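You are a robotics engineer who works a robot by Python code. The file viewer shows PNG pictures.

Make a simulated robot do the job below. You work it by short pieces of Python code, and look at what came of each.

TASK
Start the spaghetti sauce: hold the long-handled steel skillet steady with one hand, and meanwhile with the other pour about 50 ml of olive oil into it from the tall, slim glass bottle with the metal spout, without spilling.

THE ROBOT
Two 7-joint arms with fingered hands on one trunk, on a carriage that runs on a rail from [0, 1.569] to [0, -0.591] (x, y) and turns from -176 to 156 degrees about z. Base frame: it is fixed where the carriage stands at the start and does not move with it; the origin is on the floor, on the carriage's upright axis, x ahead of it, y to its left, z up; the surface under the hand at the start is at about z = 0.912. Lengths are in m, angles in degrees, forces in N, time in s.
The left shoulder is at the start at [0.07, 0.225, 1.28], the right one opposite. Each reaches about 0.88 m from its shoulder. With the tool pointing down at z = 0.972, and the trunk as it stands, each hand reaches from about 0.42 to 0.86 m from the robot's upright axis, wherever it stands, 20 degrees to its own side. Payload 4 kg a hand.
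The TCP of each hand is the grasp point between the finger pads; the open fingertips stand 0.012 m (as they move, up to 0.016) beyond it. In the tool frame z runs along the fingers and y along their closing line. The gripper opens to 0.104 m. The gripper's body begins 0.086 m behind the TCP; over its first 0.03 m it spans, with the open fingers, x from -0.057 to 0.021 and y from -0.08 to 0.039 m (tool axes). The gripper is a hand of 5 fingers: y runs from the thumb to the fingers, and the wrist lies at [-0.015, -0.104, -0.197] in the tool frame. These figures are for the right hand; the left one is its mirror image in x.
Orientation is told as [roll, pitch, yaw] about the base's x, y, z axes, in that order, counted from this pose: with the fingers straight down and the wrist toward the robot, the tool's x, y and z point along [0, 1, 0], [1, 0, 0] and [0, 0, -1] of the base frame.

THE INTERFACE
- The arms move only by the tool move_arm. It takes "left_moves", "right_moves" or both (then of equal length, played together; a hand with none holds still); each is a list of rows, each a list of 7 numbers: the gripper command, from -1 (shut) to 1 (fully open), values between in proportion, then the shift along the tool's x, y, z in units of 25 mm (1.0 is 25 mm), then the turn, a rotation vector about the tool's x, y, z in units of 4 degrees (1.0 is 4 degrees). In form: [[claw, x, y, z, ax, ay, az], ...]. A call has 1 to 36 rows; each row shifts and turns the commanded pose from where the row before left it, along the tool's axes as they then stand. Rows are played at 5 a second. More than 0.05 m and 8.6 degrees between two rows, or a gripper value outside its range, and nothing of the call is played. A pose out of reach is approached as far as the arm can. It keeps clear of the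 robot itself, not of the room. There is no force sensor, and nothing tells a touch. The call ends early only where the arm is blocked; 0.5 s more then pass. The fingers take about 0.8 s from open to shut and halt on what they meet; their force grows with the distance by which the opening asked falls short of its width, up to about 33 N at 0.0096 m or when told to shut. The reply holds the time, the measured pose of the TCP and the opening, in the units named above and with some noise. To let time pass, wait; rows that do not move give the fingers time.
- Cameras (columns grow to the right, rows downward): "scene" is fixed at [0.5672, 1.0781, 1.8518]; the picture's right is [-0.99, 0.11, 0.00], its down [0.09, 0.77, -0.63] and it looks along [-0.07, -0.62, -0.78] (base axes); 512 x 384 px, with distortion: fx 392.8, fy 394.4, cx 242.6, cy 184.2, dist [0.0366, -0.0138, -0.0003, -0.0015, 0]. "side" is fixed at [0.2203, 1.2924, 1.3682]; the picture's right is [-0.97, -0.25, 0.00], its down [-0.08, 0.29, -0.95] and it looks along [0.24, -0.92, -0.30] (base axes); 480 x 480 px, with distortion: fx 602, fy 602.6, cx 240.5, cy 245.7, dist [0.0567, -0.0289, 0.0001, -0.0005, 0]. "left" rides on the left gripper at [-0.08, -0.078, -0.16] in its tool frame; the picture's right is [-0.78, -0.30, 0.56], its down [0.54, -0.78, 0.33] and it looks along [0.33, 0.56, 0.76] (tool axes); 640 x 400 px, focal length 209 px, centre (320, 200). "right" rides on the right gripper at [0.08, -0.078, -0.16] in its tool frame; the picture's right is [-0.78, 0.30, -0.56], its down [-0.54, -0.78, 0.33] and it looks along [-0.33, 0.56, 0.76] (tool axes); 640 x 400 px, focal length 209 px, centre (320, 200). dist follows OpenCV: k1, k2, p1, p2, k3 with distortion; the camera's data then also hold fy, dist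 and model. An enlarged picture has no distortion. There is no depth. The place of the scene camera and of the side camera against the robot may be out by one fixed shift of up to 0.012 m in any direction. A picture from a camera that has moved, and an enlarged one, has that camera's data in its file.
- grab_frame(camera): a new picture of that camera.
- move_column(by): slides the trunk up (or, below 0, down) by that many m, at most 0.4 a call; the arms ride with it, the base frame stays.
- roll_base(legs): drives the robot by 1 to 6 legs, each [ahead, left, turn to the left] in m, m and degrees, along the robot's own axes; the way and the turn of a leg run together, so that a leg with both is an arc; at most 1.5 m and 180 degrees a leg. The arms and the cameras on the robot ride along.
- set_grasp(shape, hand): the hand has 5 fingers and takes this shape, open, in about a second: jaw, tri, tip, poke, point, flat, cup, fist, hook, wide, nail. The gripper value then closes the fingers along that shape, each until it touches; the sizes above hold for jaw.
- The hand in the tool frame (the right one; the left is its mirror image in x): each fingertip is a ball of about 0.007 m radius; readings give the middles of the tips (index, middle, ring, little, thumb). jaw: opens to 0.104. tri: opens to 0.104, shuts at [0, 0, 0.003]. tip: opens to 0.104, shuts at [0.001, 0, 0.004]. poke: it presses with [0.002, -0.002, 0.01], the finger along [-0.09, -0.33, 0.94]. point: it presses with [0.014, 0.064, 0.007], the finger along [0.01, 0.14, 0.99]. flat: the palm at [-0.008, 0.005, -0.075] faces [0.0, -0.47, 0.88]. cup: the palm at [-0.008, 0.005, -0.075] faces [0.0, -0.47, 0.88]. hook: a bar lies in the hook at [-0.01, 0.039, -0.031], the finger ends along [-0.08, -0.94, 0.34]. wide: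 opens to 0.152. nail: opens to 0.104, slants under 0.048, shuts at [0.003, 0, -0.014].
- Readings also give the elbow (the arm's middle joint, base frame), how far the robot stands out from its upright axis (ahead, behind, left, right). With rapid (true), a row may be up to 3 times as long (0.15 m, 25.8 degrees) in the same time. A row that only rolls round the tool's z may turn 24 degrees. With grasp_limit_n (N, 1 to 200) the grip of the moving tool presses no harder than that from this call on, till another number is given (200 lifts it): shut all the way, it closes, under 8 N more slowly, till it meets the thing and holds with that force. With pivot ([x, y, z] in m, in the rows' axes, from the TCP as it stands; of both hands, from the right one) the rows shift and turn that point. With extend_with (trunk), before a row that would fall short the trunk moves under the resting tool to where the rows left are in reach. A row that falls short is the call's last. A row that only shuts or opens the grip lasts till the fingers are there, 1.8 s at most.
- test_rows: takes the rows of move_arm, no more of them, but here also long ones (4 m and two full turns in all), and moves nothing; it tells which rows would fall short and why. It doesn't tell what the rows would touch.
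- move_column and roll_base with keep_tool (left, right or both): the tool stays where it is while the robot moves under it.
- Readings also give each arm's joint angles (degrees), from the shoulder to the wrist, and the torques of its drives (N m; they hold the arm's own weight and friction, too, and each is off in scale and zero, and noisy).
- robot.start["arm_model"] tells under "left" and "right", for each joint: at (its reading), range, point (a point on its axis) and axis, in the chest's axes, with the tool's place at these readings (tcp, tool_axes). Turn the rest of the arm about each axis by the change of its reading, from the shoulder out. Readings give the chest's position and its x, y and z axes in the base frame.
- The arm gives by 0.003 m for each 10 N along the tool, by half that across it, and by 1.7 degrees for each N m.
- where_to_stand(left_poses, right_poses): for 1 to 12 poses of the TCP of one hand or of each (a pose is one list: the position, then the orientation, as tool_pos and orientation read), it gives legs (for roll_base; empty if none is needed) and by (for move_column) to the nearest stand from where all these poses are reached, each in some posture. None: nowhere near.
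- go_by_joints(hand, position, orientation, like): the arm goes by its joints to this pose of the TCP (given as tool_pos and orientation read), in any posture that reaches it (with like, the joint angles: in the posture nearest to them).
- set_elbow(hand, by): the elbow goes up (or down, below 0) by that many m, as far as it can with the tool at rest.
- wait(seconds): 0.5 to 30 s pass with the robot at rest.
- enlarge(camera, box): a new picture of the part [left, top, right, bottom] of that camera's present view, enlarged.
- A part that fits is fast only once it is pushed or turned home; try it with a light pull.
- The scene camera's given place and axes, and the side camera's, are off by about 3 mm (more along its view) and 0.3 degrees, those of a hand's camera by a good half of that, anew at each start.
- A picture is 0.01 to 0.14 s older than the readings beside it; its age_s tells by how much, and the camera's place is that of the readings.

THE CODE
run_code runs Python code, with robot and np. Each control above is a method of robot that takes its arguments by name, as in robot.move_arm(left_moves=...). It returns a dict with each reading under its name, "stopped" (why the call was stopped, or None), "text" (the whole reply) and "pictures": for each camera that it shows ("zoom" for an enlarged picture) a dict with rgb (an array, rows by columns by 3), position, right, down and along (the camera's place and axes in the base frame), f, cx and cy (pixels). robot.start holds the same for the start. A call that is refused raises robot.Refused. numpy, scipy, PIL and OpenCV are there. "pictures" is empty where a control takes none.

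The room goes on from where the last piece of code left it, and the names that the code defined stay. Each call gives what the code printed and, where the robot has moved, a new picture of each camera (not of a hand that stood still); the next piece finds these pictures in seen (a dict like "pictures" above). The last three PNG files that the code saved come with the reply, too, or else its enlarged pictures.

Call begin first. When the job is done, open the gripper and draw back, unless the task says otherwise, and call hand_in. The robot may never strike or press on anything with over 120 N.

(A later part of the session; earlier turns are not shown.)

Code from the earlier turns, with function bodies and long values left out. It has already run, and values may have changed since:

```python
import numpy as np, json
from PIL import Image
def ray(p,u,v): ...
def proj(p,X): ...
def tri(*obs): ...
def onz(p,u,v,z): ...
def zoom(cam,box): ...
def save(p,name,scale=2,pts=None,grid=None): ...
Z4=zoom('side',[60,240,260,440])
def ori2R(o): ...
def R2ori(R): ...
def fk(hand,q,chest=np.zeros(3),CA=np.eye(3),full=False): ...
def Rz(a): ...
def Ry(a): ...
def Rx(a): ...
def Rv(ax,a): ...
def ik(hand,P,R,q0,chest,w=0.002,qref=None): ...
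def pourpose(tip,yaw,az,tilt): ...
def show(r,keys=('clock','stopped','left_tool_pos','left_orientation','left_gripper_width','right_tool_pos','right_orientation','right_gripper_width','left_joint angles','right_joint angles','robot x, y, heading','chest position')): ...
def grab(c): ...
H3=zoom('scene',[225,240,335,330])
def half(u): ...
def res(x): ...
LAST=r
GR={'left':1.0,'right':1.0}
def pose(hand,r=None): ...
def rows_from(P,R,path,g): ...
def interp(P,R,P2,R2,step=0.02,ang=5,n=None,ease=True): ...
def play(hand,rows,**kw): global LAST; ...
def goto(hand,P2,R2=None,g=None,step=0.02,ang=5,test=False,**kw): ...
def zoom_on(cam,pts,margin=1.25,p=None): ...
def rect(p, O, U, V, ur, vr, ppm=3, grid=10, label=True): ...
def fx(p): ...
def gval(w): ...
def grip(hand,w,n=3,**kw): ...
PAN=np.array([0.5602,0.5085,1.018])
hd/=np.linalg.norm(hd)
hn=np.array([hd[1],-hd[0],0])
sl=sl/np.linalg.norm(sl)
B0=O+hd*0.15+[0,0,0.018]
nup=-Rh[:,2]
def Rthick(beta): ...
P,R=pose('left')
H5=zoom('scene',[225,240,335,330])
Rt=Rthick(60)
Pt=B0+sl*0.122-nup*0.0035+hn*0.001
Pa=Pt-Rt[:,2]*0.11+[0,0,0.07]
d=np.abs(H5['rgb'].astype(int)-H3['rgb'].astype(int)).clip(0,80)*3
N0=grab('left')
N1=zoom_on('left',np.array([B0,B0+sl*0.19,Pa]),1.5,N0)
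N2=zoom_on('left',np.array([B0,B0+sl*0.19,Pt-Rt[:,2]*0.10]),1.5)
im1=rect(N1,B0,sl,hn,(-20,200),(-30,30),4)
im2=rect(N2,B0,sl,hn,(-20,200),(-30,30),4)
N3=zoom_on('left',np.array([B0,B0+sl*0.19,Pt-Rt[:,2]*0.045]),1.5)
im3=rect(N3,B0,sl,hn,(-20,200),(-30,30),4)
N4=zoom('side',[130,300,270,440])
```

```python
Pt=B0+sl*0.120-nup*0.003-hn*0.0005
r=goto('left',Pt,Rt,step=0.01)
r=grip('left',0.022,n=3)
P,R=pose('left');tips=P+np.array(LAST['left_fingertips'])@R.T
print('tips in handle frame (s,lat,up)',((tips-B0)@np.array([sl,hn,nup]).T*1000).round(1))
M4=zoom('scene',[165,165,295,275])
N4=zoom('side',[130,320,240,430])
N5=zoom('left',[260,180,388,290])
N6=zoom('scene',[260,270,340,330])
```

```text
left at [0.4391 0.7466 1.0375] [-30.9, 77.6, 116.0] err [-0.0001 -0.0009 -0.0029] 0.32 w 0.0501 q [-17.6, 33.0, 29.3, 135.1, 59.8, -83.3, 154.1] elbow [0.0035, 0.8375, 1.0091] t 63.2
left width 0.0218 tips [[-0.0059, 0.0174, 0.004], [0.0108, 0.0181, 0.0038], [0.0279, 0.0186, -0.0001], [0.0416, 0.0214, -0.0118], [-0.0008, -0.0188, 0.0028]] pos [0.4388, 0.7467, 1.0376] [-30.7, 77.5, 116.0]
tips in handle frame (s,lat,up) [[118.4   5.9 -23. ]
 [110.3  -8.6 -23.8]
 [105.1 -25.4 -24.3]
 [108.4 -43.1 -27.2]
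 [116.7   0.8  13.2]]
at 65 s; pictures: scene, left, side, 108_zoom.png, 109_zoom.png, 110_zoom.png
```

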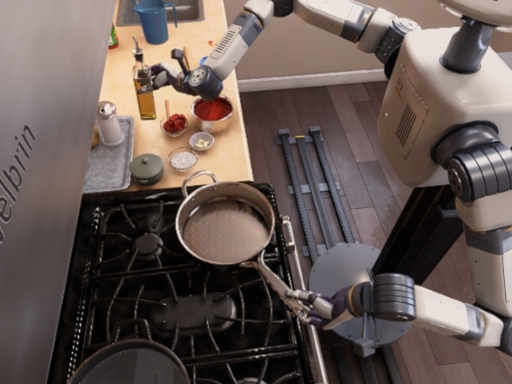

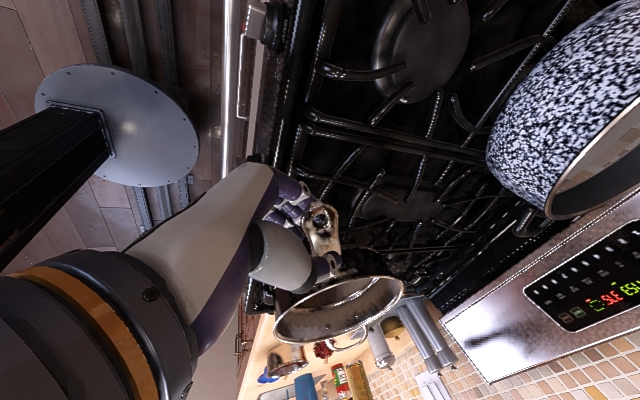

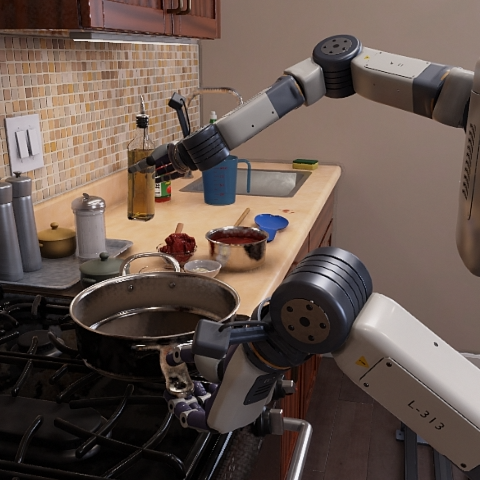

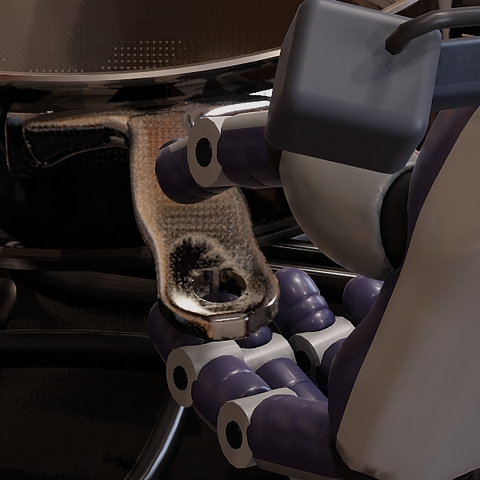

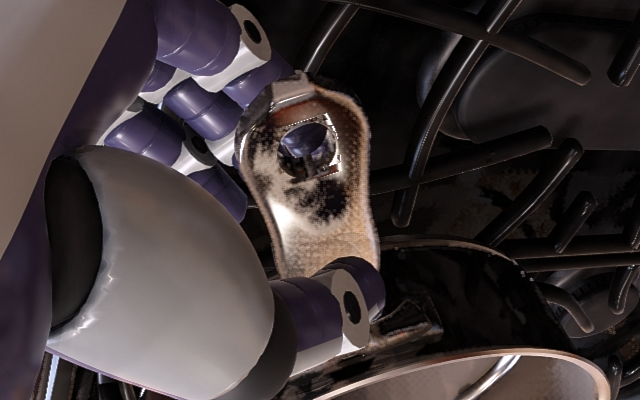

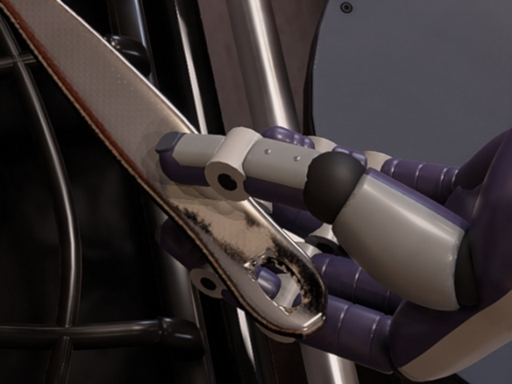

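```python
play('left',[[GR['left'],0,-0.001/0.025,0,0,0,0]])
r=grip('left',0.008,n=4)
r=grip('left',0.0,n=4)
r=robot.wait(seconds=1.0);LAST=r
P,R=pose('left');tips=P+np.array(LAST['left_fingertips'])@R.T
print('tips in handle frame (s,lat,up)',((tips-B0)@np.array([sl,hn,nup]).T*1000).round(1),r['left_gripper_width'],r['right_gripper_width'])
M5=zoom('scene',[165,165,295,275])
N4=zoom('side',[130,320,240,430])
N6=zoom('scene',[260,270,340,330])
d=np.abs(M5['rgb'].astype(int)-M4['rgb'].astype(int)).clip(0,80)*3
Image.fromarray(np.hstack([M5['rgb'],d.astype(np.uint8)])).save('a.png');save(N4,'b.png',1.2);save(N6,'c.png',1.2)
```

```text
left width 0.0097 tips [[-0.006, 0.0084, 0.0021], [0.0108, 0.0096, 0.0017], [0.0258, 0.0097, -0.0001], [0.0416, 0.0128, -0.0126], [-0.0013, -0.0054, 0.0012]] pos [0.4401, 0.7462, 1.0404] [-31.5, 77.6, 115.3]
left width 0.0074 tips [[-0.0047, 0.0088, 0.0028], [0.0098, 0.0095, 0.0015], [0.0276, 0.0069, -0.0001], [0.0416, 0.0106, -0.0128], [-0.0004, -0.0048, 0.0011]] pos [0.4396, 0.7467, 1.0403] [-29.3, 77.7, 117.6]
tips in handle frame (s,lat,up) [[120.5   6.3 -10.5]
 [111.9  -8.5 -11.1]
 [105.5 -24.   -8.2]
 [109.5 -42.5 -11.8]
 [118.5   0.9   3.4]] 0.0072 0.036
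at 70 s; pictures: scene, left, side, a.png, b.png, c.png
```

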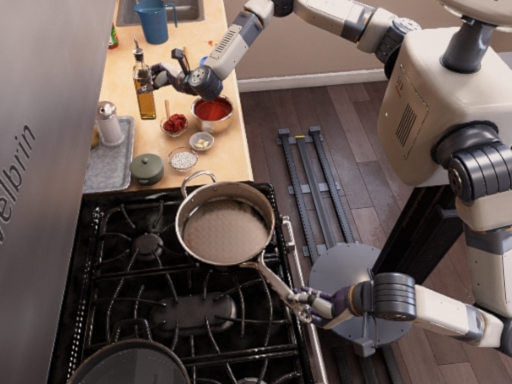

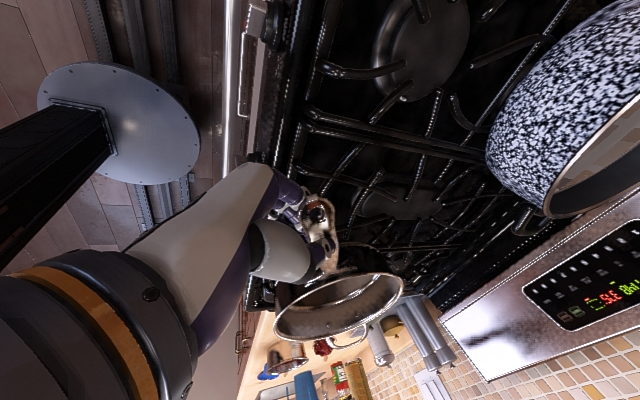

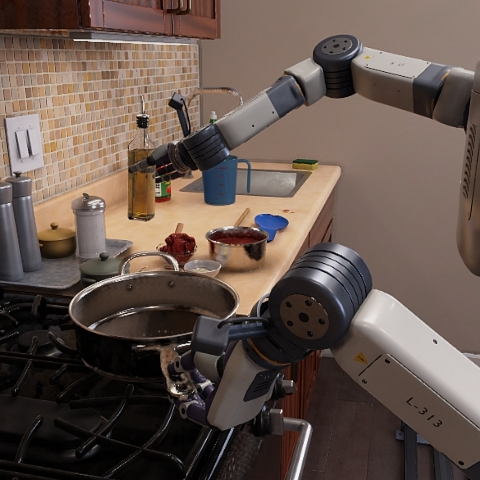

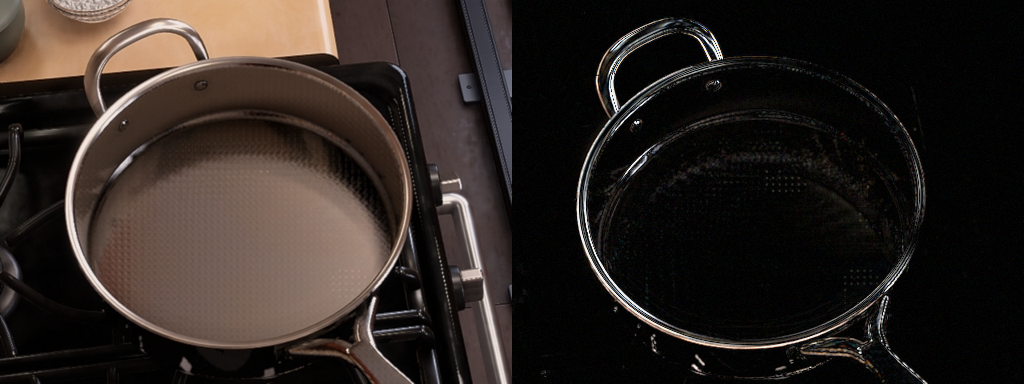

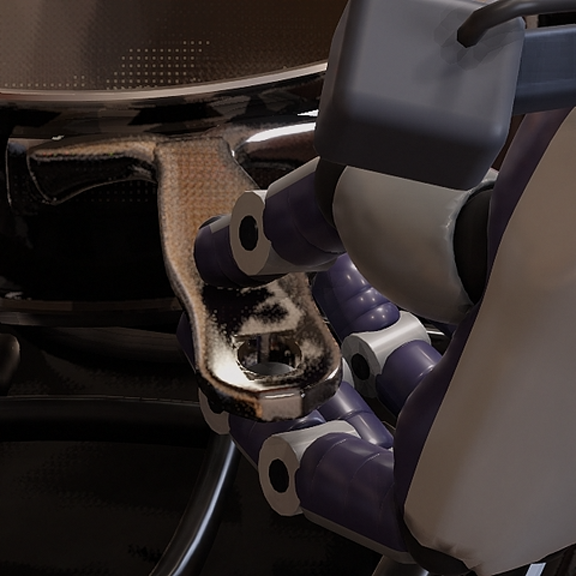

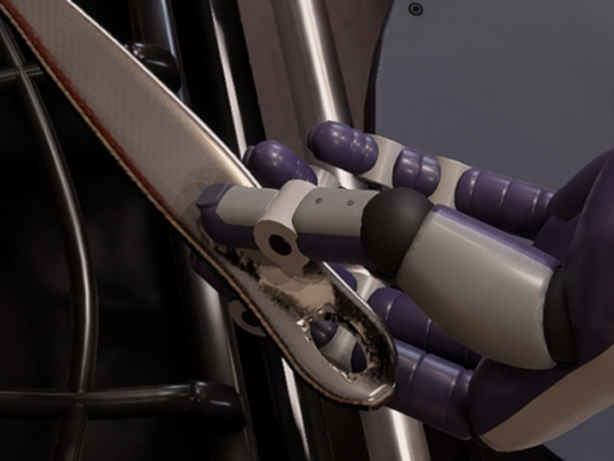

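```python
r=play('left',[[-1,0,-0.0012/0.025,0,0,0,0]]*3+[[-1,0,0,0,0,0,0]])
P,R=pose('left');tips=P+np.array(LAST['left_fingertips'])@R.T
print('tips in handle frame (s,lat,up)',((tips-B0)@np.array([sl,hn,nup]).T*1000).round(1),r['left_gripper_width'],r['right_gripper_width'])
M6=zoom('scene',[165,165,295,275])
N7=zoom('side',[60,240,260,440])
d=np.abs(M6['rgb'].astype(int)-M4['rgb'].astype(int)).clip(0,80)*3
Image.fromarray(np.hstack([M6['rgb'],d.astype(np.uint8)])).save('a.png')
d=np.abs(N7['rgb'].astype(int)-Z4['rgb'].astype(int)).clip(0,80)*3
Image.fromarray(np.hstack([N7['rgb'],Z4['rgb'],d.astype(np.uint8)])).save('b.png')
```

```text
tips in handle frame (s,lat,up) [[119.8   5.   -7.8]
 [111.1  -9.7  -8.3]
 [104.8 -25.2  -5.4]
 [108.8 -43.7  -8.9]
 [118.5  -0.    6.5]] 0.0071 0.036
at 71 s; pictures: scene, side, a.png, b.png
```

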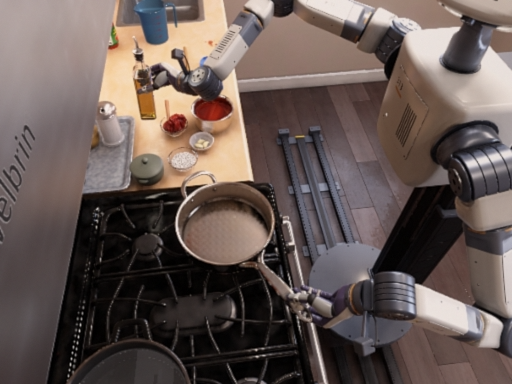

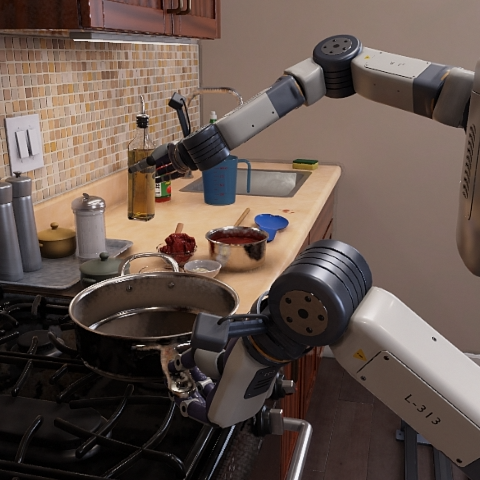

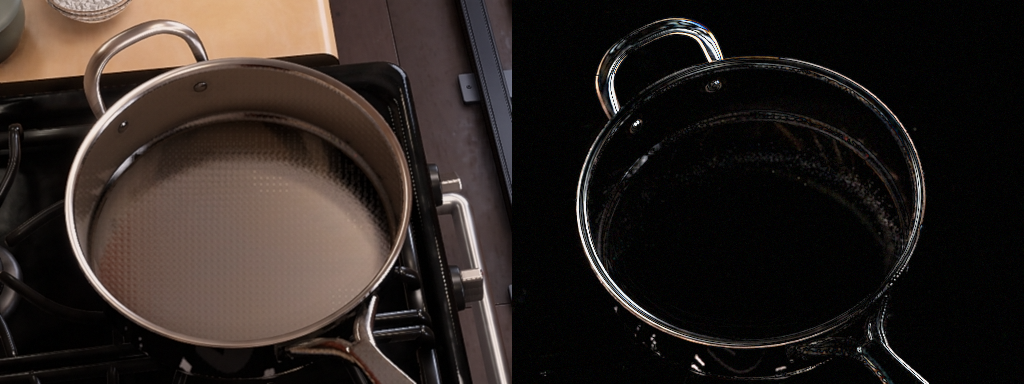

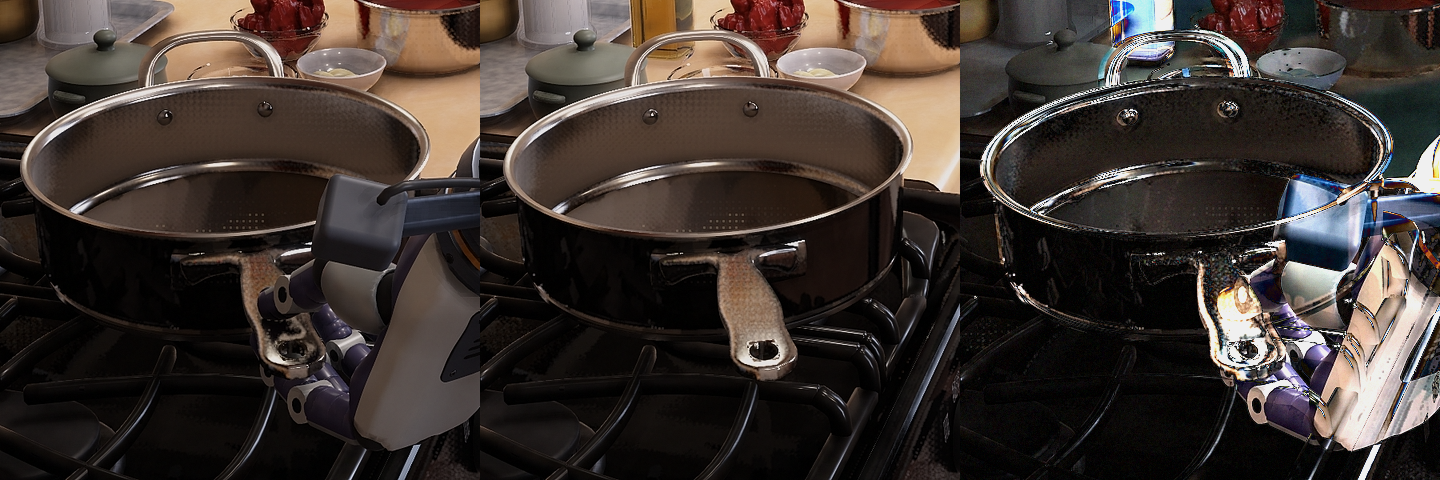

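```python
K2=zoom('right',[140,60,420,300])
K3=zoom('side',[85,90,225,230])
K4=zoom('scene',[90,30,230,135])
save(K2,'a.png',1.5);save(K3,'b.png',2);save(K4,'c.png',2)
print(LAST['right_tool_pos'],LAST['right_orientation'],LAST['right_fingertips'])
```

```text
[0.7664, 0.0901, 1.1395] [67.0, -0.3, -89.9] [[0.0043, 0.0288, 0.0038], [-0.0114, 0.0293, 0.0043], [-0.0278, 0.029, 0.0], [-0.0432, 0.0265, -0.0126], [-0.0008, -0.0273, 0.003]]
at 71 s; pictures: a.png, b.png, c.png
```

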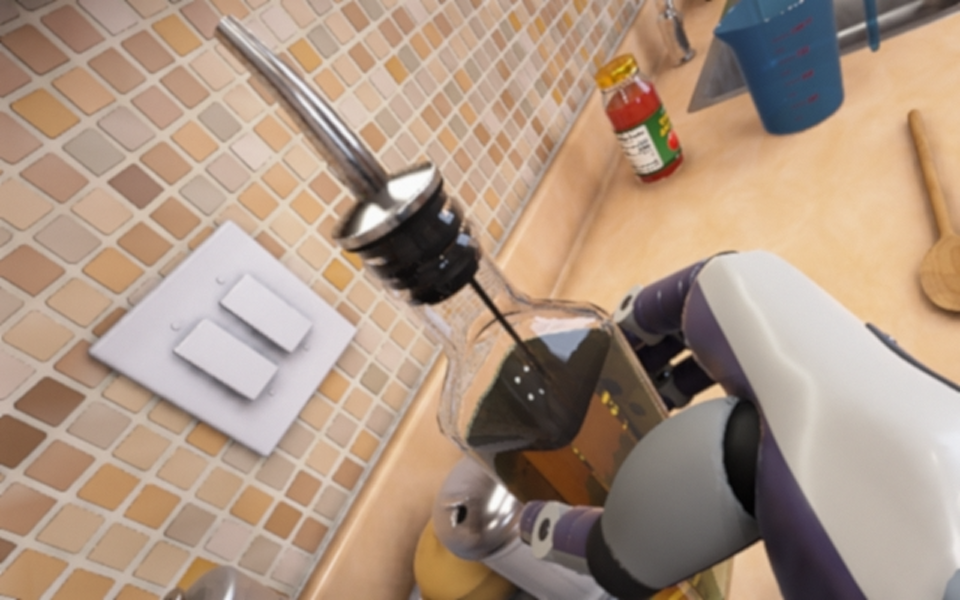

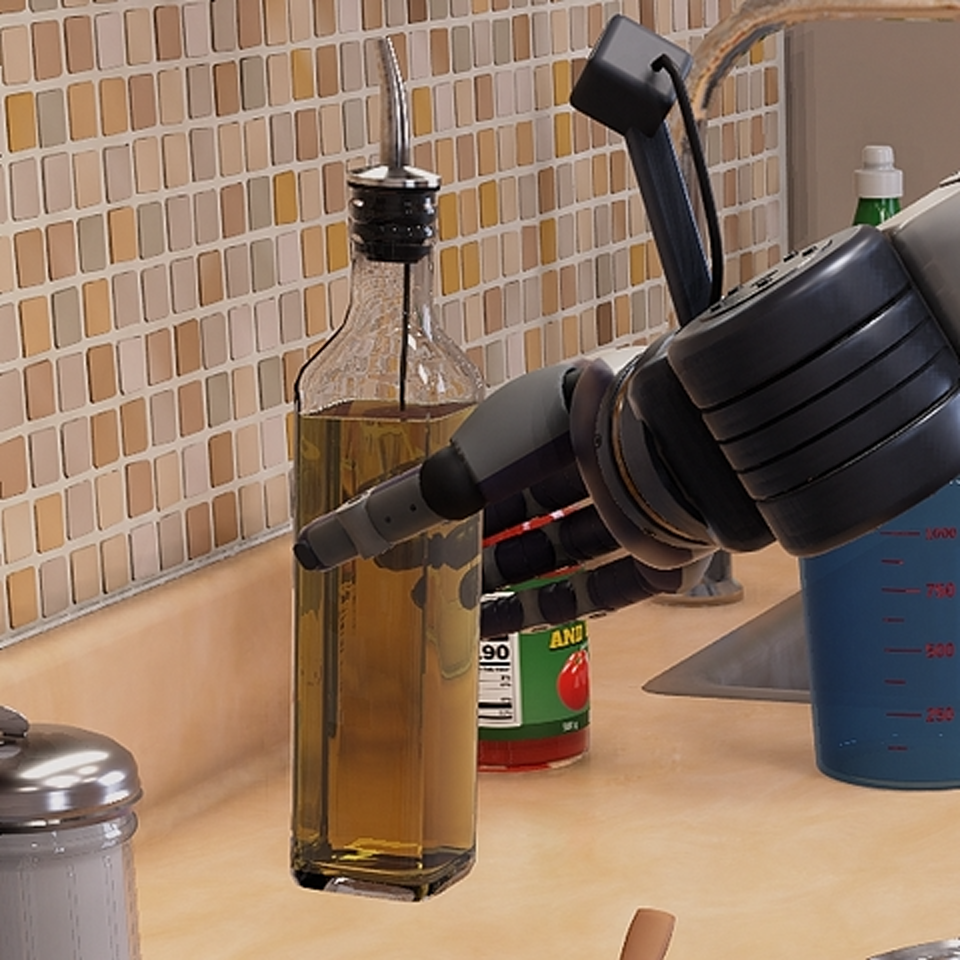

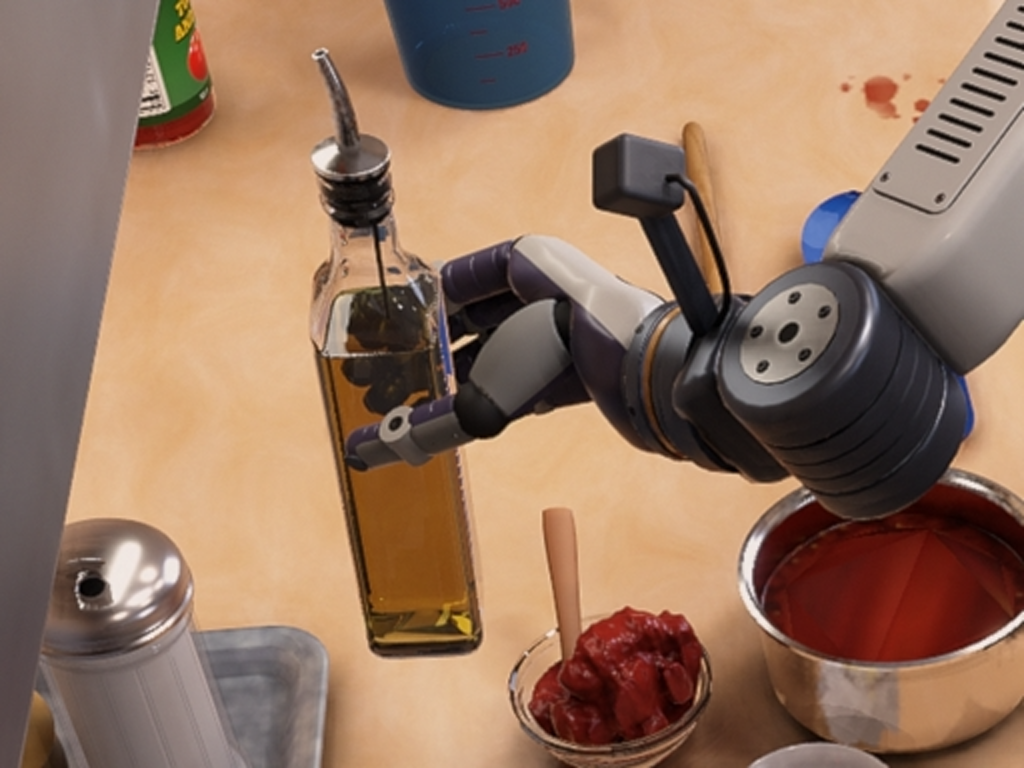

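```python
SH=np.array([0.009,-0.011,0.002])
tipW=tri((K2,226/1.5,22/1.5),(fx(K3),384/2,38/2),(fx(K4),320/2,54/2));capW=tri((K2,388/1.5,203/1.5),(fx(K3),394/2,173/2),(fx(K4),351/2,157/2))
baseW=tri((fx(K3),385/2,882/2),(fx(K4),421/2,628/2))
print(tipW,capW,baseW)
P,R=pose('right')
tip_t=R.T@(tipW[0]-P);cap_t=R.T@(capW[0]-P)
print(tip_t,cap_t,R.T@(baseW[0]-P))
# body centre at grip level lies on the closing mid-plane
im=rect(fx(K3),P+[0,0.0235,0],[-1,0,0],[0,0,1],(-50,60),(-130,170),3)
im2=rect(fx(K4),P+[0,0.0235,0],[-1,0,0],[0,0,1],(-50,60),(-130,170),3)
im3=rect(K2,P+[-0.030,0,0],[0,-1,0],[0,0,1],(-50,60),(-130,170),3)
Image.fromarray(np.hstack([im,im2,im3])).save('a.png')
```

```text
(array([0.7539, 0.0871, 1.2871]), [0.0019, 0.0023, 0.0007]) (array([0.7518, 0.0886, 1.2462]), [0.001, 0.0019, 0.0014]) (array([0.7665, 0.0925, 1.0221]), [0.0006, 0.0006])
[ 0.1309  0.0038 -0.0692] [ 0.0925  0.002  -0.0551] [-0.108  -0.003   0.0459]
at 71 s; pictures: a.png
```

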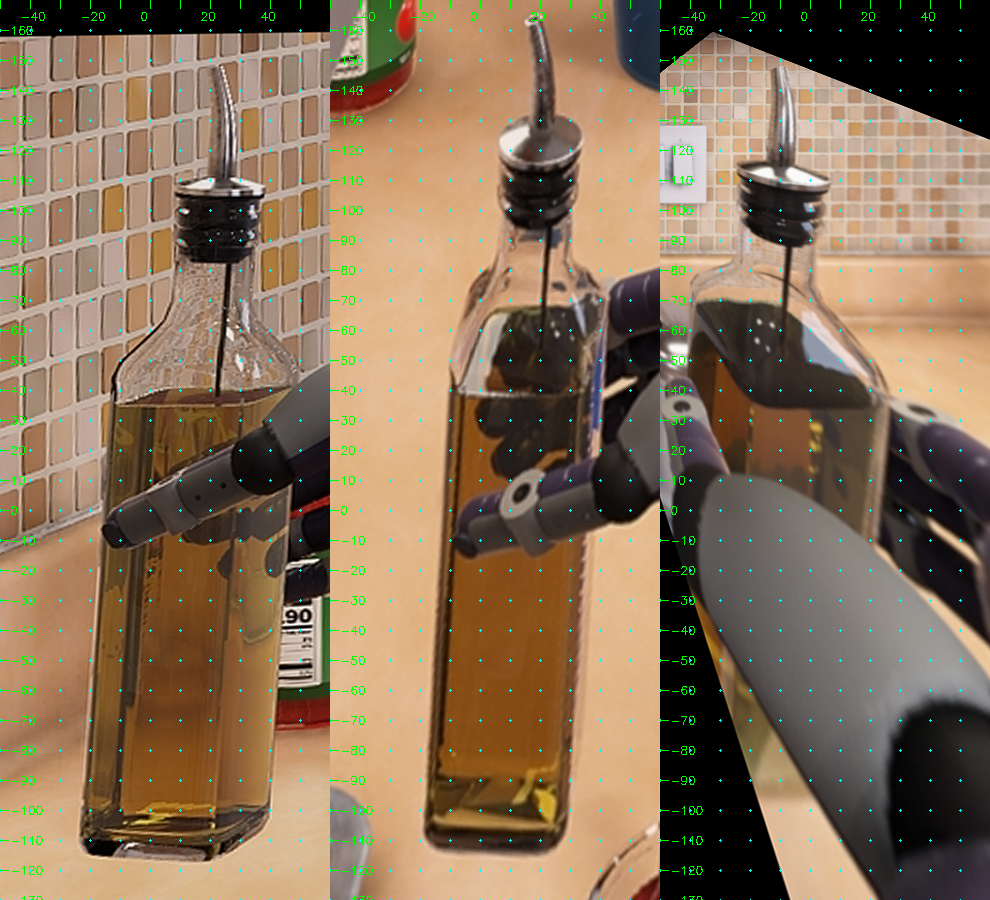

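```python
base_t=R.T@(baseW[0]-P)
def set_bottle(cap,base):
    global ax_t,Bt,Rup
    ax_t=(cap-base)/np.linalg.norm(cap-base)
    ly=np.array([0,-1.,0]);ly-=ax_t*(ax_t@ly);ly/=np.linalg.norm(ly)
    Bt=np.array([np.cross(ly,ax_t),ly,ax_t]).T      # bottle axes (fwd,left,up) in tool frame
    Rup=Bt.T                                         # tool orientation with the bottle upright, facing +x
set_bottle(cap_t,base_t)
print(R2ori(Rup))
def ppose(tip,yaw,az,tilt):
    Rr=Rv([-np.sin(np.radians(az)),np.cos(np.radians(az)),0],tilt)@Rz(yaw)@Rup
    return np.array(tip)-Rr@tip_t,Rr
# spheres on the moving side (tool frame)
def spheres():
    S=[(base_t+ax_t*h,0.031) for h in np.arange(0.015,0.17,0.02)]+[(base_t+ax_t*h,0.015) for h in (0.19,0.205,0.22)]+[(tip_t,0.004),((tip_t+cap_t)/2,0.005)]
    S+=[(np.array(p),r_) for p,r_ in [((0,-0.03,0),0.012),((0,-0.042,-0.03),0.014),((0,-0.045,-0.07),0.022),((0.08,-0.078,-0.16),0.03),((0.04,-0.078,-0.16),0.02),((-0.015,-0.03,-0.1),0.045),((-0.015,-0.07,-0.15),0.045),((-0.015,-0.104,-0.197),0.06),((0.006,0.045,-0.04),0.015),((-0.045,0.045,-0.04),0.015)]]
    return S
th_=np.radians(np.arange(0,360,4))
obs=np.c_[PAN[0]+0.126*np.cos(th_),PAN[1]+0.126*np.sin(th_),np.full(len(th_),1.018)]
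hh_=np.array([PAN*[1,1,0]-hd*(0.12+0.042*np.sin(a))+hn*0.045*np.cos(a)+[0,0,1.005+0.043*np.sin(a)] for a in np.linspace(0,np.pi,15)])
obs=np.vstack([obs,hh_,[[0.78,0.25,0.995],[0.565,0.105,0.99],[0.685,0.075,0.99]]])
def clear(P,R):
    best=9
    for c,r_ in spheres():
        w=P+R@c
        best=min(best,np.linalg.norm(obs-w,axis=1).min()-r_,w[2]-r_-0.958)
    return best
def tipz(tilt): return np.interp(tilt,[0,30,60,75,90,105,120,130],[1.34,1.305,1.205,1.15,1.10,1.065,1.045,1.04])
ch=np.array(LAST['chest position'])
for yaw,az in ((55,80),(65,85),(70,90),(75,90),(75,100),(65,100),(80,105)):
    q=np.array(LAST['right_joint angles']);d_=np.array([np.cos(np.radians(az)),np.sin(np.radians(az)),0])
    print(yaw,az)
    for tilt in (0,30,60,75,90,105,120):
        back=np.interp(tilt,[0,60,130],[0.15,0.045,0.04])
        tp=PAN*[1,1,0]+[0.01,0,0]-d_*back+[0,0,tipz(tilt)]
        Pp,Rp=ppose(tp,yaw,az,tilt)
        q,e1,e2,pts=ik('right',Pp,Rp,q,ch)
        if tilt!=30: print('   ',tilt,q.round(0),round(e1,4),'clr',round(clear(Pp,Rp),3),'tcp',Pp.round(3),'wrist',pts[5].round(2),'elb',pts[3].round(2))
```

```text
[ 63.256   -1.2629 -90.    ]
55 80
    0 [ 119.   40. -125.  134. -162.   65.    2.] 0.0 clr 0.045 tcp [0.545 0.363 1.192] wrist [0.35 0.27 1.27] elb [ 0.31 -0.01  1.4 ]
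    60 [ 130.   12. -132.  123. -125.   78.  -41.] 0.0 clr 0.087 tcp [0.541 0.339 1.129] wrist [0.37 0.37 1.27] elb [0.34 0.14 1.48]
    75 [ 129.    5. -135.  120. -120.   82.  -49.] 0.0 clr 0.076 tcp [0.539 0.325 1.109] wrist [0.37 0.39 1.24] elb [0.34 0.18 1.48]
    90 [ 127.   -3. -137.  115. -115.   87.  -58.] 0.0 clr 0.059 tcp [0.538 0.32  1.097] wrist [0.38 0.42 1.22] elb [0.35 0.23 1.47]
    105 [ 125.  -11. -139.  109. -110.   92.  -70.] 0.0 clr 0.051 tcp [0.539 0.326 1.101] wrist [0.39 0.46 1.2 ] elb [0.35 0.27 1.46]
    120 [ 124.  -18. -140.  101. -107.   97.  -84.] 0.0 clr 0.054 tcp [0.541 0.341 1.117] wrist [0.39 0.49 1.18] elb [0.34 0.31 1.45]
65 85
    0 [ 113.   49. -119.  130. -164.   49.  -11.] 0.0 clr 0.04 tcp [0.558 0.362 1.192] wrist [0.38 0.24 1.27] elb [ 0.29 -0.05  1.36]
    60 [ 129.   19. -132.  121. -127.   69.  -52.] 0.0 clr 0.079 tcp [0.556 0.337 1.128] wrist [0.39 0.35 1.28] elb [0.33 0.1  1.48]
    75 [ 129.   11. -135.  119. -123.   75.  -59.] 0.0 clr 0.068 tcp [0.554 0.323 1.109] wrist [0.4  0.37 1.26] elb [0.34 0.15 1.48]
    90 [ 127.    2. -137.  114. -118.   81.  -67.] 0.0 clr 0.051 tcp [0.554 0.318 1.097] wrist [0.4  0.41 1.23] elb [0.35 0.2  1.47]
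    105 [ 126.   -7. -138.  108. -113.   87.  -77.] 0.0 clr 0.046 tcp [0.554 0.324 1.101] wrist [0.4  0.44 1.21] elb [0.35 0.25 1.46]
    120 [ 125.  -15. -140.  101. -109.   93.  -89.] 0.0 clr 0.051 tcp [0.556 0.339 1.117] wrist [0.41 0.48 1.2 ] elb [0.35 0.3  1.45]
70 90
    0 [ 113.   50. -120.  125. -164.   39.  -14.] 0.0 clr 0.032 tcp [0.571 0.361 1.192] wrist [0.41 0.23 1.27] elb [ 0.29 -0.06  1.36]
    60 [ 132.   18. -137.  120. -130.   60.  -52.] 0.0 clr 0.071 tcp [0.571 0.337 1.128] wrist [0.41 0.33 1.28] elb [0.32 0.1  1.49]
    75 [ 132.    9. -140.  118. -126.   66.  -59.] 0.0 clr 0.061 tcp [0.571 0.322 1.109] wrist [0.41 0.36 1.26] elb [0.33 0.15 1.49]
    90 [ 130.   -0. -142.  114. -121.   72.  -66.] 0.0 clr 0.044 tcp [0.571 0.318 1.097] wrist [0.41 0.39 1.23] elb [0.34 0.21 1.49]
    105 [ 129.   -9. -143.  109. -116.   79.  -76.] 0.0 clr 0.038 tcp [0.571 0.323 1.101] wrist [0.41 0.43 1.21] elb [0.34 0.26 1.48]
    120 [ 128.  -17. -144.  103. -111.   85.  -88.] 0.0 clr 0.045 tcp [0.571 0.338 1.117] wrist [0.41 0.47 1.2 ] elb [0.33 0.31 1.46]
75 90
    0 [ 114.   51. -121.  123. -164.   31.  -17.] 0.0 clr 0.032 tcp [0.57  0.361 1.192] wrist [0.42 0.21 1.27] elb [ 0.28 -0.06  1.36]
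    60 [ 138.   14. -143.  118. -124.   48.  -54.] 0.0 clr 0.071 tcp [0.57  0.337 1.128] wrist [0.42 0.33 1.29] elb [0.31 0.12 1.52]
    75 [ 137.    5. -145.  116. -119.   54.  -61.] 0.0 clr 0.061 tcp [0.57  0.322 1.109] wrist [0.42 0.35 1.27] elb [0.31 0.18 1.52]
    90 [ 135.   -5. -147.  112. -113.   61.  -69.] 0.0 clr 0.044 tcp [0.57  0.318 1.097] wrist [0.42 0.39 1.25] elb [0.32 0.23 1.51]
    105 [ 133.  -13. -147.  106. -107.   69.  -80.] 0.0 clr 0.038 tcp [0.57  0.323 1.101] wrist [0.42 0.43 1.23] elb [0.32 0.28 1.49]
    120 [ 131.  -21. -147.  100. -102.   78.  -92.] 0.0 clr 0.045 tcp [0.57  0.338 1.117] wrist [0.42 0.48 1.21] elb [0.32 0.33 1.47]
75 100
    0 [ 114.   48. -122.  117. -164.   27.  -16.] 0.0 clr 0.019 tcp [0.596 0.364 1.192] wrist [0.45 0.21 1.27] elb [ 0.29 -0.05  1.37]
    60 [ 134.   15. -145.  117. -143.   49.  -46.] 0.0 clr 0.06 tcp [0.601 0.339 1.129] wrist [0.43 0.31 1.27] elb [0.32 0.12 1.5 ]
    75 [ 132.    8. -147.  116. -140.   57.  -53.] 0.0 clr 0.049 tcp [0.603 0.325 1.109] wrist [0.43 0.33 1.24] elb [0.33 0.16 1.49]
    90 [ 129.    1. -147.  114. -137.   67.  -62.] 0.0 clr 0.032 tcp [0.604 0.321 1.097] wrist [0.42 0.36 1.22] elb [0.34 0.2  1.48]
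    105 [ 127.   -6. -147.  111. -133.   75.  -72.] 0.0 clr 0.027 tcp [0.603 0.326 1.101] wrist [0.41 0.4  1.2 ] elb [0.35 0.24 1.47]
    120 [ 127.  -14. -147.  107. -128.   82.  -83.] 0.0 clr 0.035 tcp [0.6   0.341 1.117] wrist [0.41 0.43 1.18] elb [0.34 0.29 1.46]
65 100
    0 [ 114.   45. -122.  122. -164.   43.   -9.] 0.0 clr 0.019 tcp [0.597 0.364 1.192] wrist [0.42 0.24 1.27] elb [ 0.3  -0.03  1.37]
    60 [ 127.   17. -140.  120. -150.   67.  -41.] 0.0 clr 0.06 tcp [0.601 0.339 1.129] wrist [0.41 0.32 1.24] elb [0.34 0.1  1.47]
    75 [ 126.   10. -144.  119. -149.   73.  -47.] 0.0 clr 0.049 tcp [0.604 0.325 1.109] wrist [0.41 0.34 1.21] elb [0.35 0.15 1.47]
    90 [ 124.    2. -147.  116. -147.   80.  -54.] 0.0 clr 0.032 tcp [0.605 0.321 1.097] wrist [0.4  0.36 1.19] elb [0.36 0.19 1.46]
    105 [ 122.   -4. -147.  113. -144.   87.  -65.] 0.0 clr 0.026 tcp [0.604 0.326 1.101] wrist [0.4  0.38 1.17] elb [0.37 0.23 1.45]
    120 [ 122.  -11. -147.  110. -141.   92.  -77.] 0.0 clr 0.034 tcp [0.601 0.341 1.117] wrist [0.39 0.41 1.16] elb [0.36 0.27 1.44]
80 105
    0 [ 114.   47. -123.  112. -164.   18.  -17.] 0.0 clr 0.015 tcp [0.609 0.366 1.192] wrist [0.47 0.2  1.27] elb [ 0.3  -0.04  1.37]
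    60 [ 134.   16. -147.  114. -147.   43.  -46.] 0.0 clr 0.056 tcp [0.615 0.343 1.129] wrist [0.45 0.3  1.27] elb [0.32 0.11 1.5 ]
    75 [ 131.   11. -147.  114. -145.   53.  -56.] 0.0 clr 0.045 tcp [0.619 0.329 1.109] wrist [0.44 0.32 1.24] elb [0.34 0.14 1.49]
    90 [ 128.    5. -147.  112. -143.   63.  -65.] 0.0 clr 0.028 tcp [0.62  0.324 1.097] wrist [0.43 0.35 1.22] elb [0.35 0.18 1.47]
    105 [ 126.   -3. -147.  110. -140.   73.  -74.] 0.0 clr 0.023 tcp [0.619 0.329 1.101] wrist [0.43 0.38 1.2 ] elb [0.35 0.22 1.47]
    120 [ 126.  -10. -147.  107. -136.   80.  -84.] 0.0 clr 0.032 tcp [0.615 0.344 1.117] wrist [0.42 0.42 1.18] elb [0.35 0.27 1.46]
at 71 s; pictures: none, as the robot has not moved
```

```python
YAW,AZ=65,82
d_=np.array([np.cos(np.radians(AZ)),np.sin(np.radians(AZ)),0])
def tpose(tilt):
    back=np.interp(tilt,[0,60,130],[0.15,0.048,0.045])
    tp=PAN*[1,1,0]+[0.005,0,0]-d_*back+[0,0,tipz(tilt)]
    return ppose(tp,YAW,AZ,tilt)
Ps,Rs=tpose(0)
P,R=pose('right')
W1=np.array([0.70,0.11,1.195]);
path=interp(P,R,W1,Rz(10)@Rup,0.02,5)+interp(W1,Rz(10)@Rup,Ps,Rs,0.022,5)
rows=rows_from(P,R,path,-1.0)
print(len(rows),min(clear(*p) for p in path))
t=robot.test_rows(right_moves=rows)['text'];print(t)
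if t.startswith('every row'):
    r=play('right',rows);show(r)
    def bpts():
        P,R=pose('right');return np.array([P+R@(base_t-ax_t*0.005),P+R@tip_t])
    V0s=zoom_on('side',bpts(),1.1)
    V0r=zoom('right',[140,60,420,300])
    V0c=zoom_on('scene',bpts(),1.3)
    save(V0s,'a.png',2);save(V0r,'b.png',1.5);save(V0c,'c.png',1.5)
```

```text
23 0.04467504677673205
every row is in reach
right fingertips at the last pose, as now bent (base frame): [[0.575, 0.358, 1.196], [0.572, 0.351, 1.182], [0.568, 0.341, 1.168], [0.558, 0.326, 1.16], [0.522, 0.379, 1.19]]
clock : 75.9
stopped : None
left_tool_pos : [0.4393, 0.7465, 1.044]
left_orientation : [-28.4, 77.7, 118.4]
left_gripper_width : 0.0071
right_tool_pos : [0.5456, 0.3652, 1.1932]
right_orientation : [63.5, -1.5, -25.4]
right_gripper_width : 0.0352
left_joint angles : [-16.8, 33.7, 29.4, 135.2, 60.6, -84.3, 155.3]
right_joint angles : [110.5, 49.1, -116.0, 131.7, -163.9, 51.8, -12.4]
robot x, y, heading : [0.0018, 0.4193, -0.4]
chest position : [0.0006, 0.4196, 1.2806]
at 76 s; pictures: scene, right, side, a.png, b.png, c.png
```

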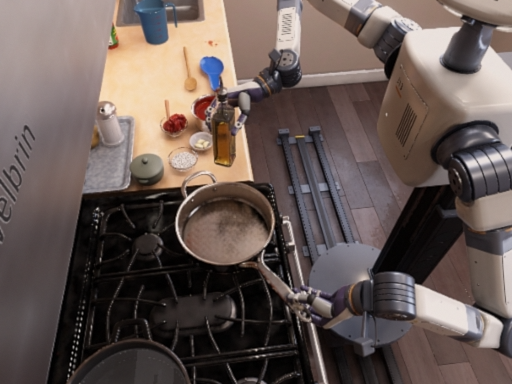

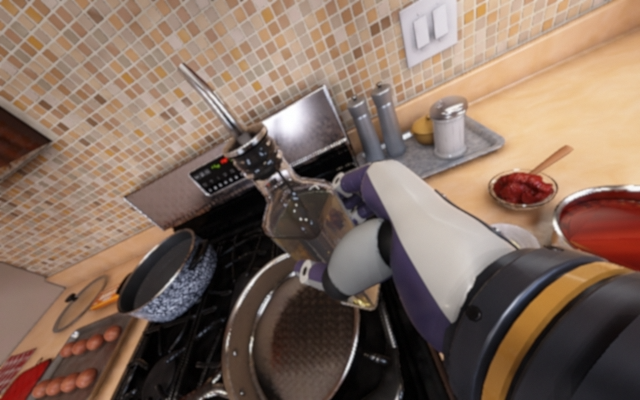

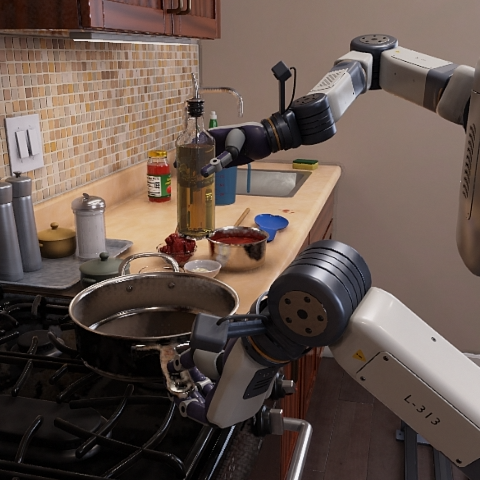

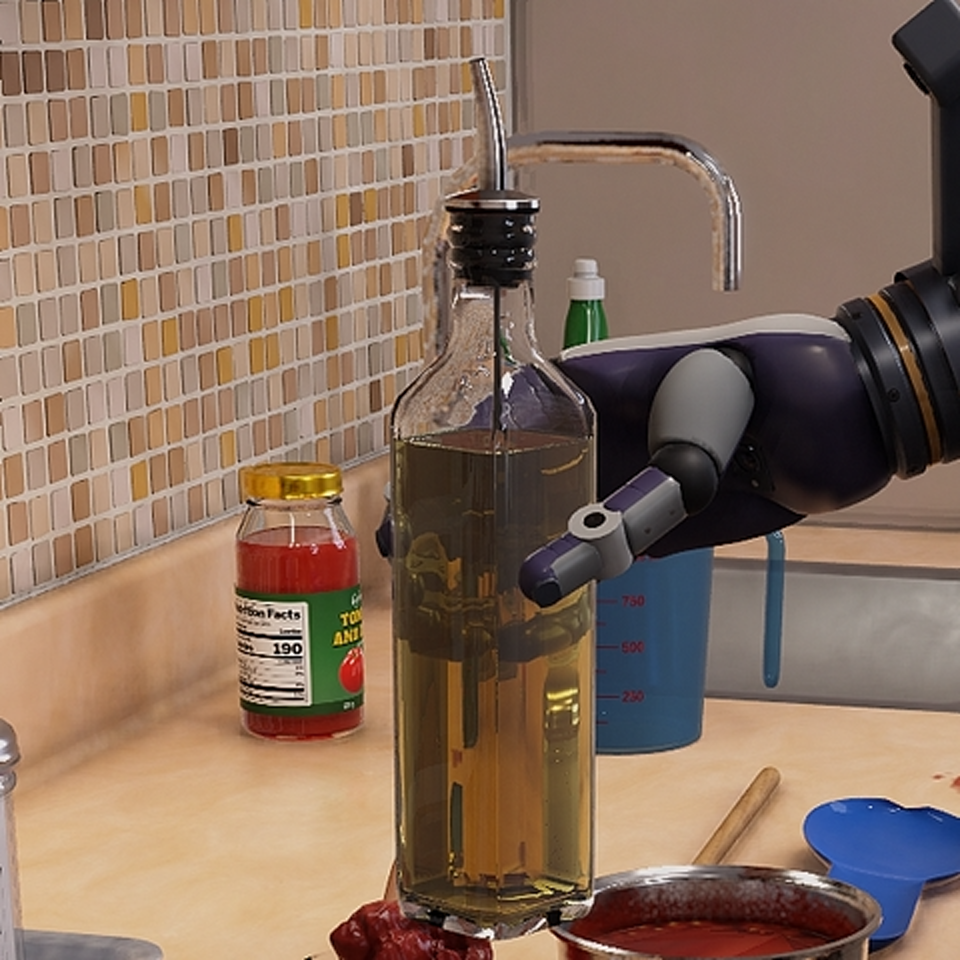

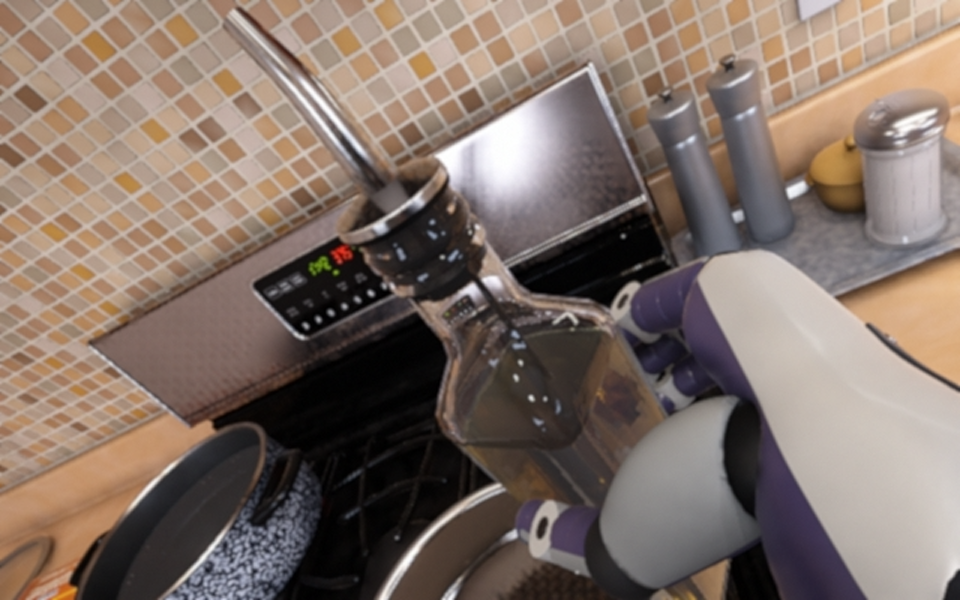

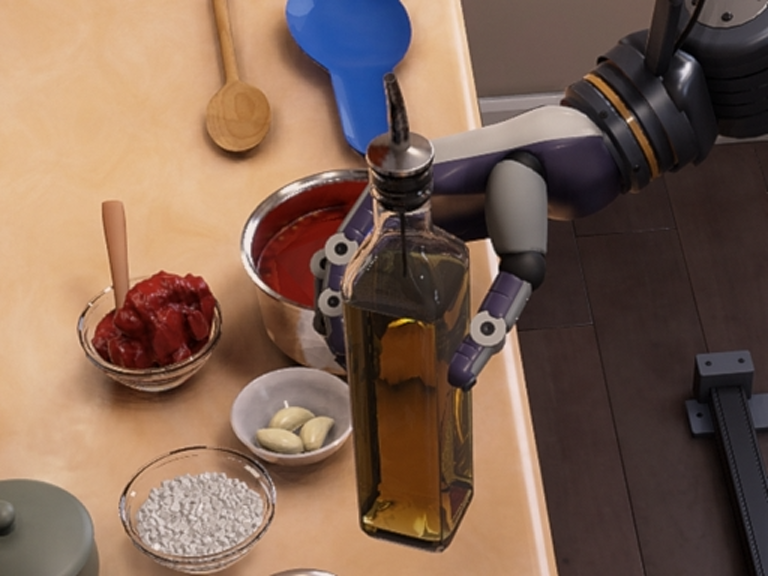

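```python
def tilt_rows(tilts,hold=0):
    P,R=pose('right')
    path=[tpose(t) for t in tilts]
    return rows_from(P,R,path,-1.0)+[[-1.0,0,0,0,0,0,0]]*hold
full=list(np.linspace(0,65,14)[1:])+list(np.linspace(65,120,12)[1:])
print(robot.test_rows(right_moves=tilt_rows(full))['text'])
r=play('right',tilt_rows([2,6,11,17,23,29,35,41,47,53,58,62,65]));show(r)
U1=zoom('right',[140,40,420,280])
U2=zoom('side',[70,130,270,330])
U3=zoom('scene',[160,110,320,270])
P,R=pose('right');print('tip',P+R@tip_t,r['right_fingertips'])
print(proj(U1,P+R@tip_t),proj(fx(U2),P+R@tip_t),proj(fx(U3),P+R@tip_t))
```

```text
every row is in reach
right fingertips at the last pose, as now bent (base frame): [[0.572, 0.336, 1.115], [0.568, 0.325, 1.131], [0.565, 0.32, 1.146], [0.557, 0.322, 1.164], [0.515, 0.331, 1.108]]
clock : 78.9
stopped : None
left_tool_pos : [0.4392, 0.7466, 1.0438]
left_orientation : [-28.5, 77.5, 118.3]
left_gripper_width : 0.0068
right_tool_pos : [0.5405, 0.3284, 1.1213]
right_orientation : [-1.0, -15.7, -14.1]
right_gripper_width : 0.0359
left_joint angles : [-16.8, 33.6, 29.4, 135.2, 60.5, -84.3, 155.2]
right_joint angles : [126.9, 18.8, -128.5, 121.4, -122.7, 74.4, -57.3]
robot x, y, heading : [0.0018, 0.4193, -0.4]
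chest position : [0.0007, 0.4197, 1.281]
tip [0.5587 0.4601 1.1867] [[0.0049, 0.0288, 0.0045], [-0.0104, 0.0289, 0.0041], [-0.0278, 0.029, 0.0], [-0.043, 0.0234, -0.0124], [0.0014, -0.0274, 0.0028]]
[147.6387  54.7027] [229.2767 127.7227] [208.3934 124.3029]
at 79 s; pictures: scene, right, side, 137_zoom.png, 138_zoom.png, 139_zoom.png
```

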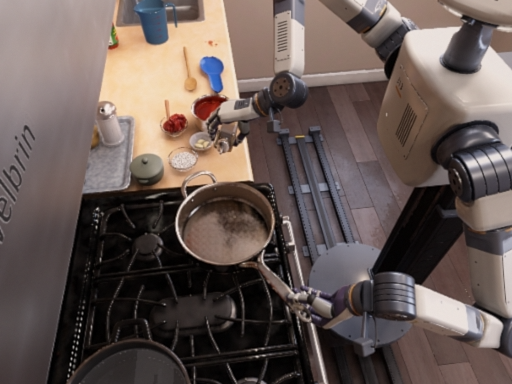

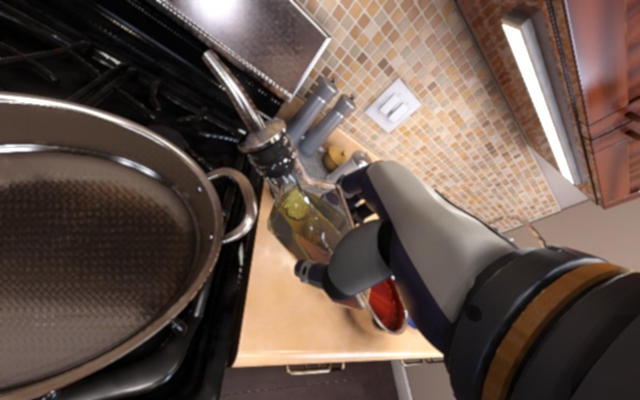

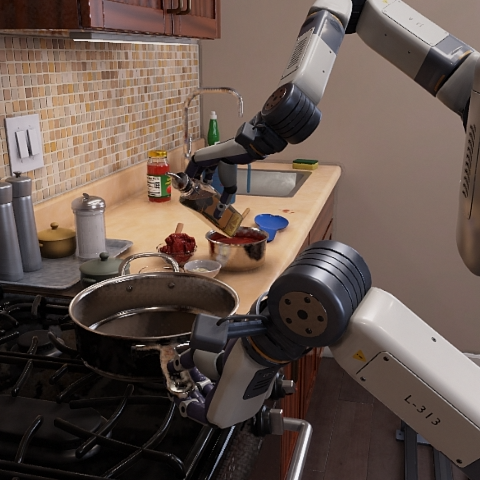

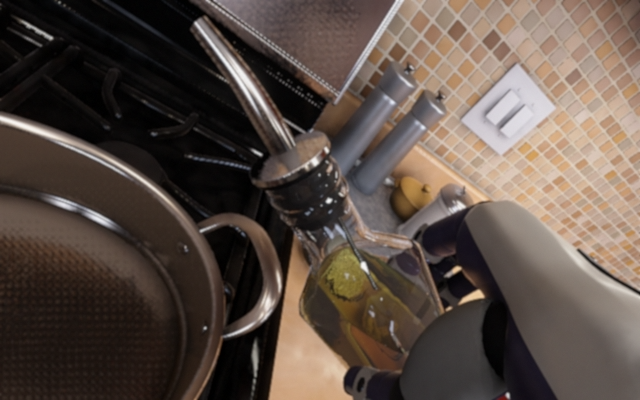

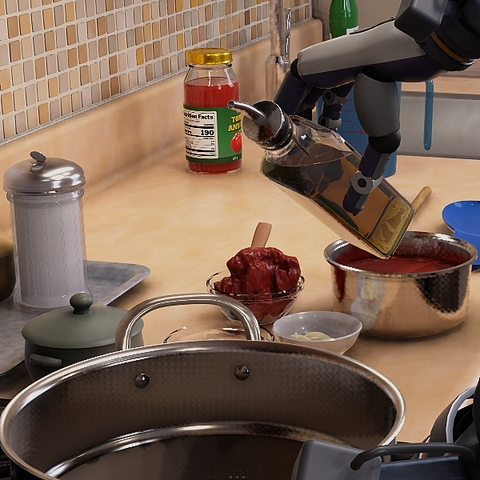

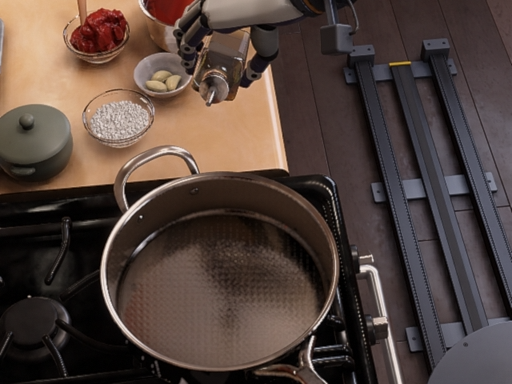

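```python
P,R=pose('right')
path=[tpose(t) for t in [63,58,51,44,37,30,23,17,12,8]]
Wb=np.array([0.70,0.11,1.185])
Rb=Ry(8)@Rup
path+=interp(*path[-1],Wb,Rz(10)@Rb,0.025,6)+interp(Wb,Rz(10)@Rb,np.array([0.78,0.09,1.10]),Rb,0.02,5)
rows=rows_from(P,R,path,-1.0)
print(len(rows),min(clear(*p) for p in path))
r=play('right',rows);show(r);print(r['right_fingertips'])
K2=zoom('right',[140,30,420,270])
K3=zoom('side',[75,105,215,245])
K4=zoom('scene',[85,40,225,145])
save(K2,'a.png',1.5);save(K3,'b.png',2);save(K4,'c.png',2)
```

```text
33 0.01085112724499615
clock : 86.1
stopped : None
left_tool_pos : [0.4394, 0.7462, 1.0435]
left_orientation : [-27.9, 77.7, 119.0]
left_gripper_width : 0.0074
right_tool_pos : [0.7816, 0.0905, 1.0996]
right_orientation : [55.2, -1.7, -89.6]
right_gripper_width : 0.0352
left_joint angles : [-16.6, 33.8, 29.5, 135.4, 60.8, -84.6, 155.6]
right_joint angles : [98.1, 32.4, -118.6, 75.5, -144.6, 73.3, -7.9]
robot x, y, heading : [0.0018, 0.4193, -0.4]
chest position : [0.0007, 0.4184, 1.2782]
[[0.0053, 0.0294, 0.004], [-0.0104, 0.0289, 0.0041], [-0.0278, 0.0293, 0.0011], [-0.0418, 0.0241, -0.0131], [0.0007, -0.0282, 0.0029]]
at 86 s; pictures: scene, right, side, a.png, b.png, c.png
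```

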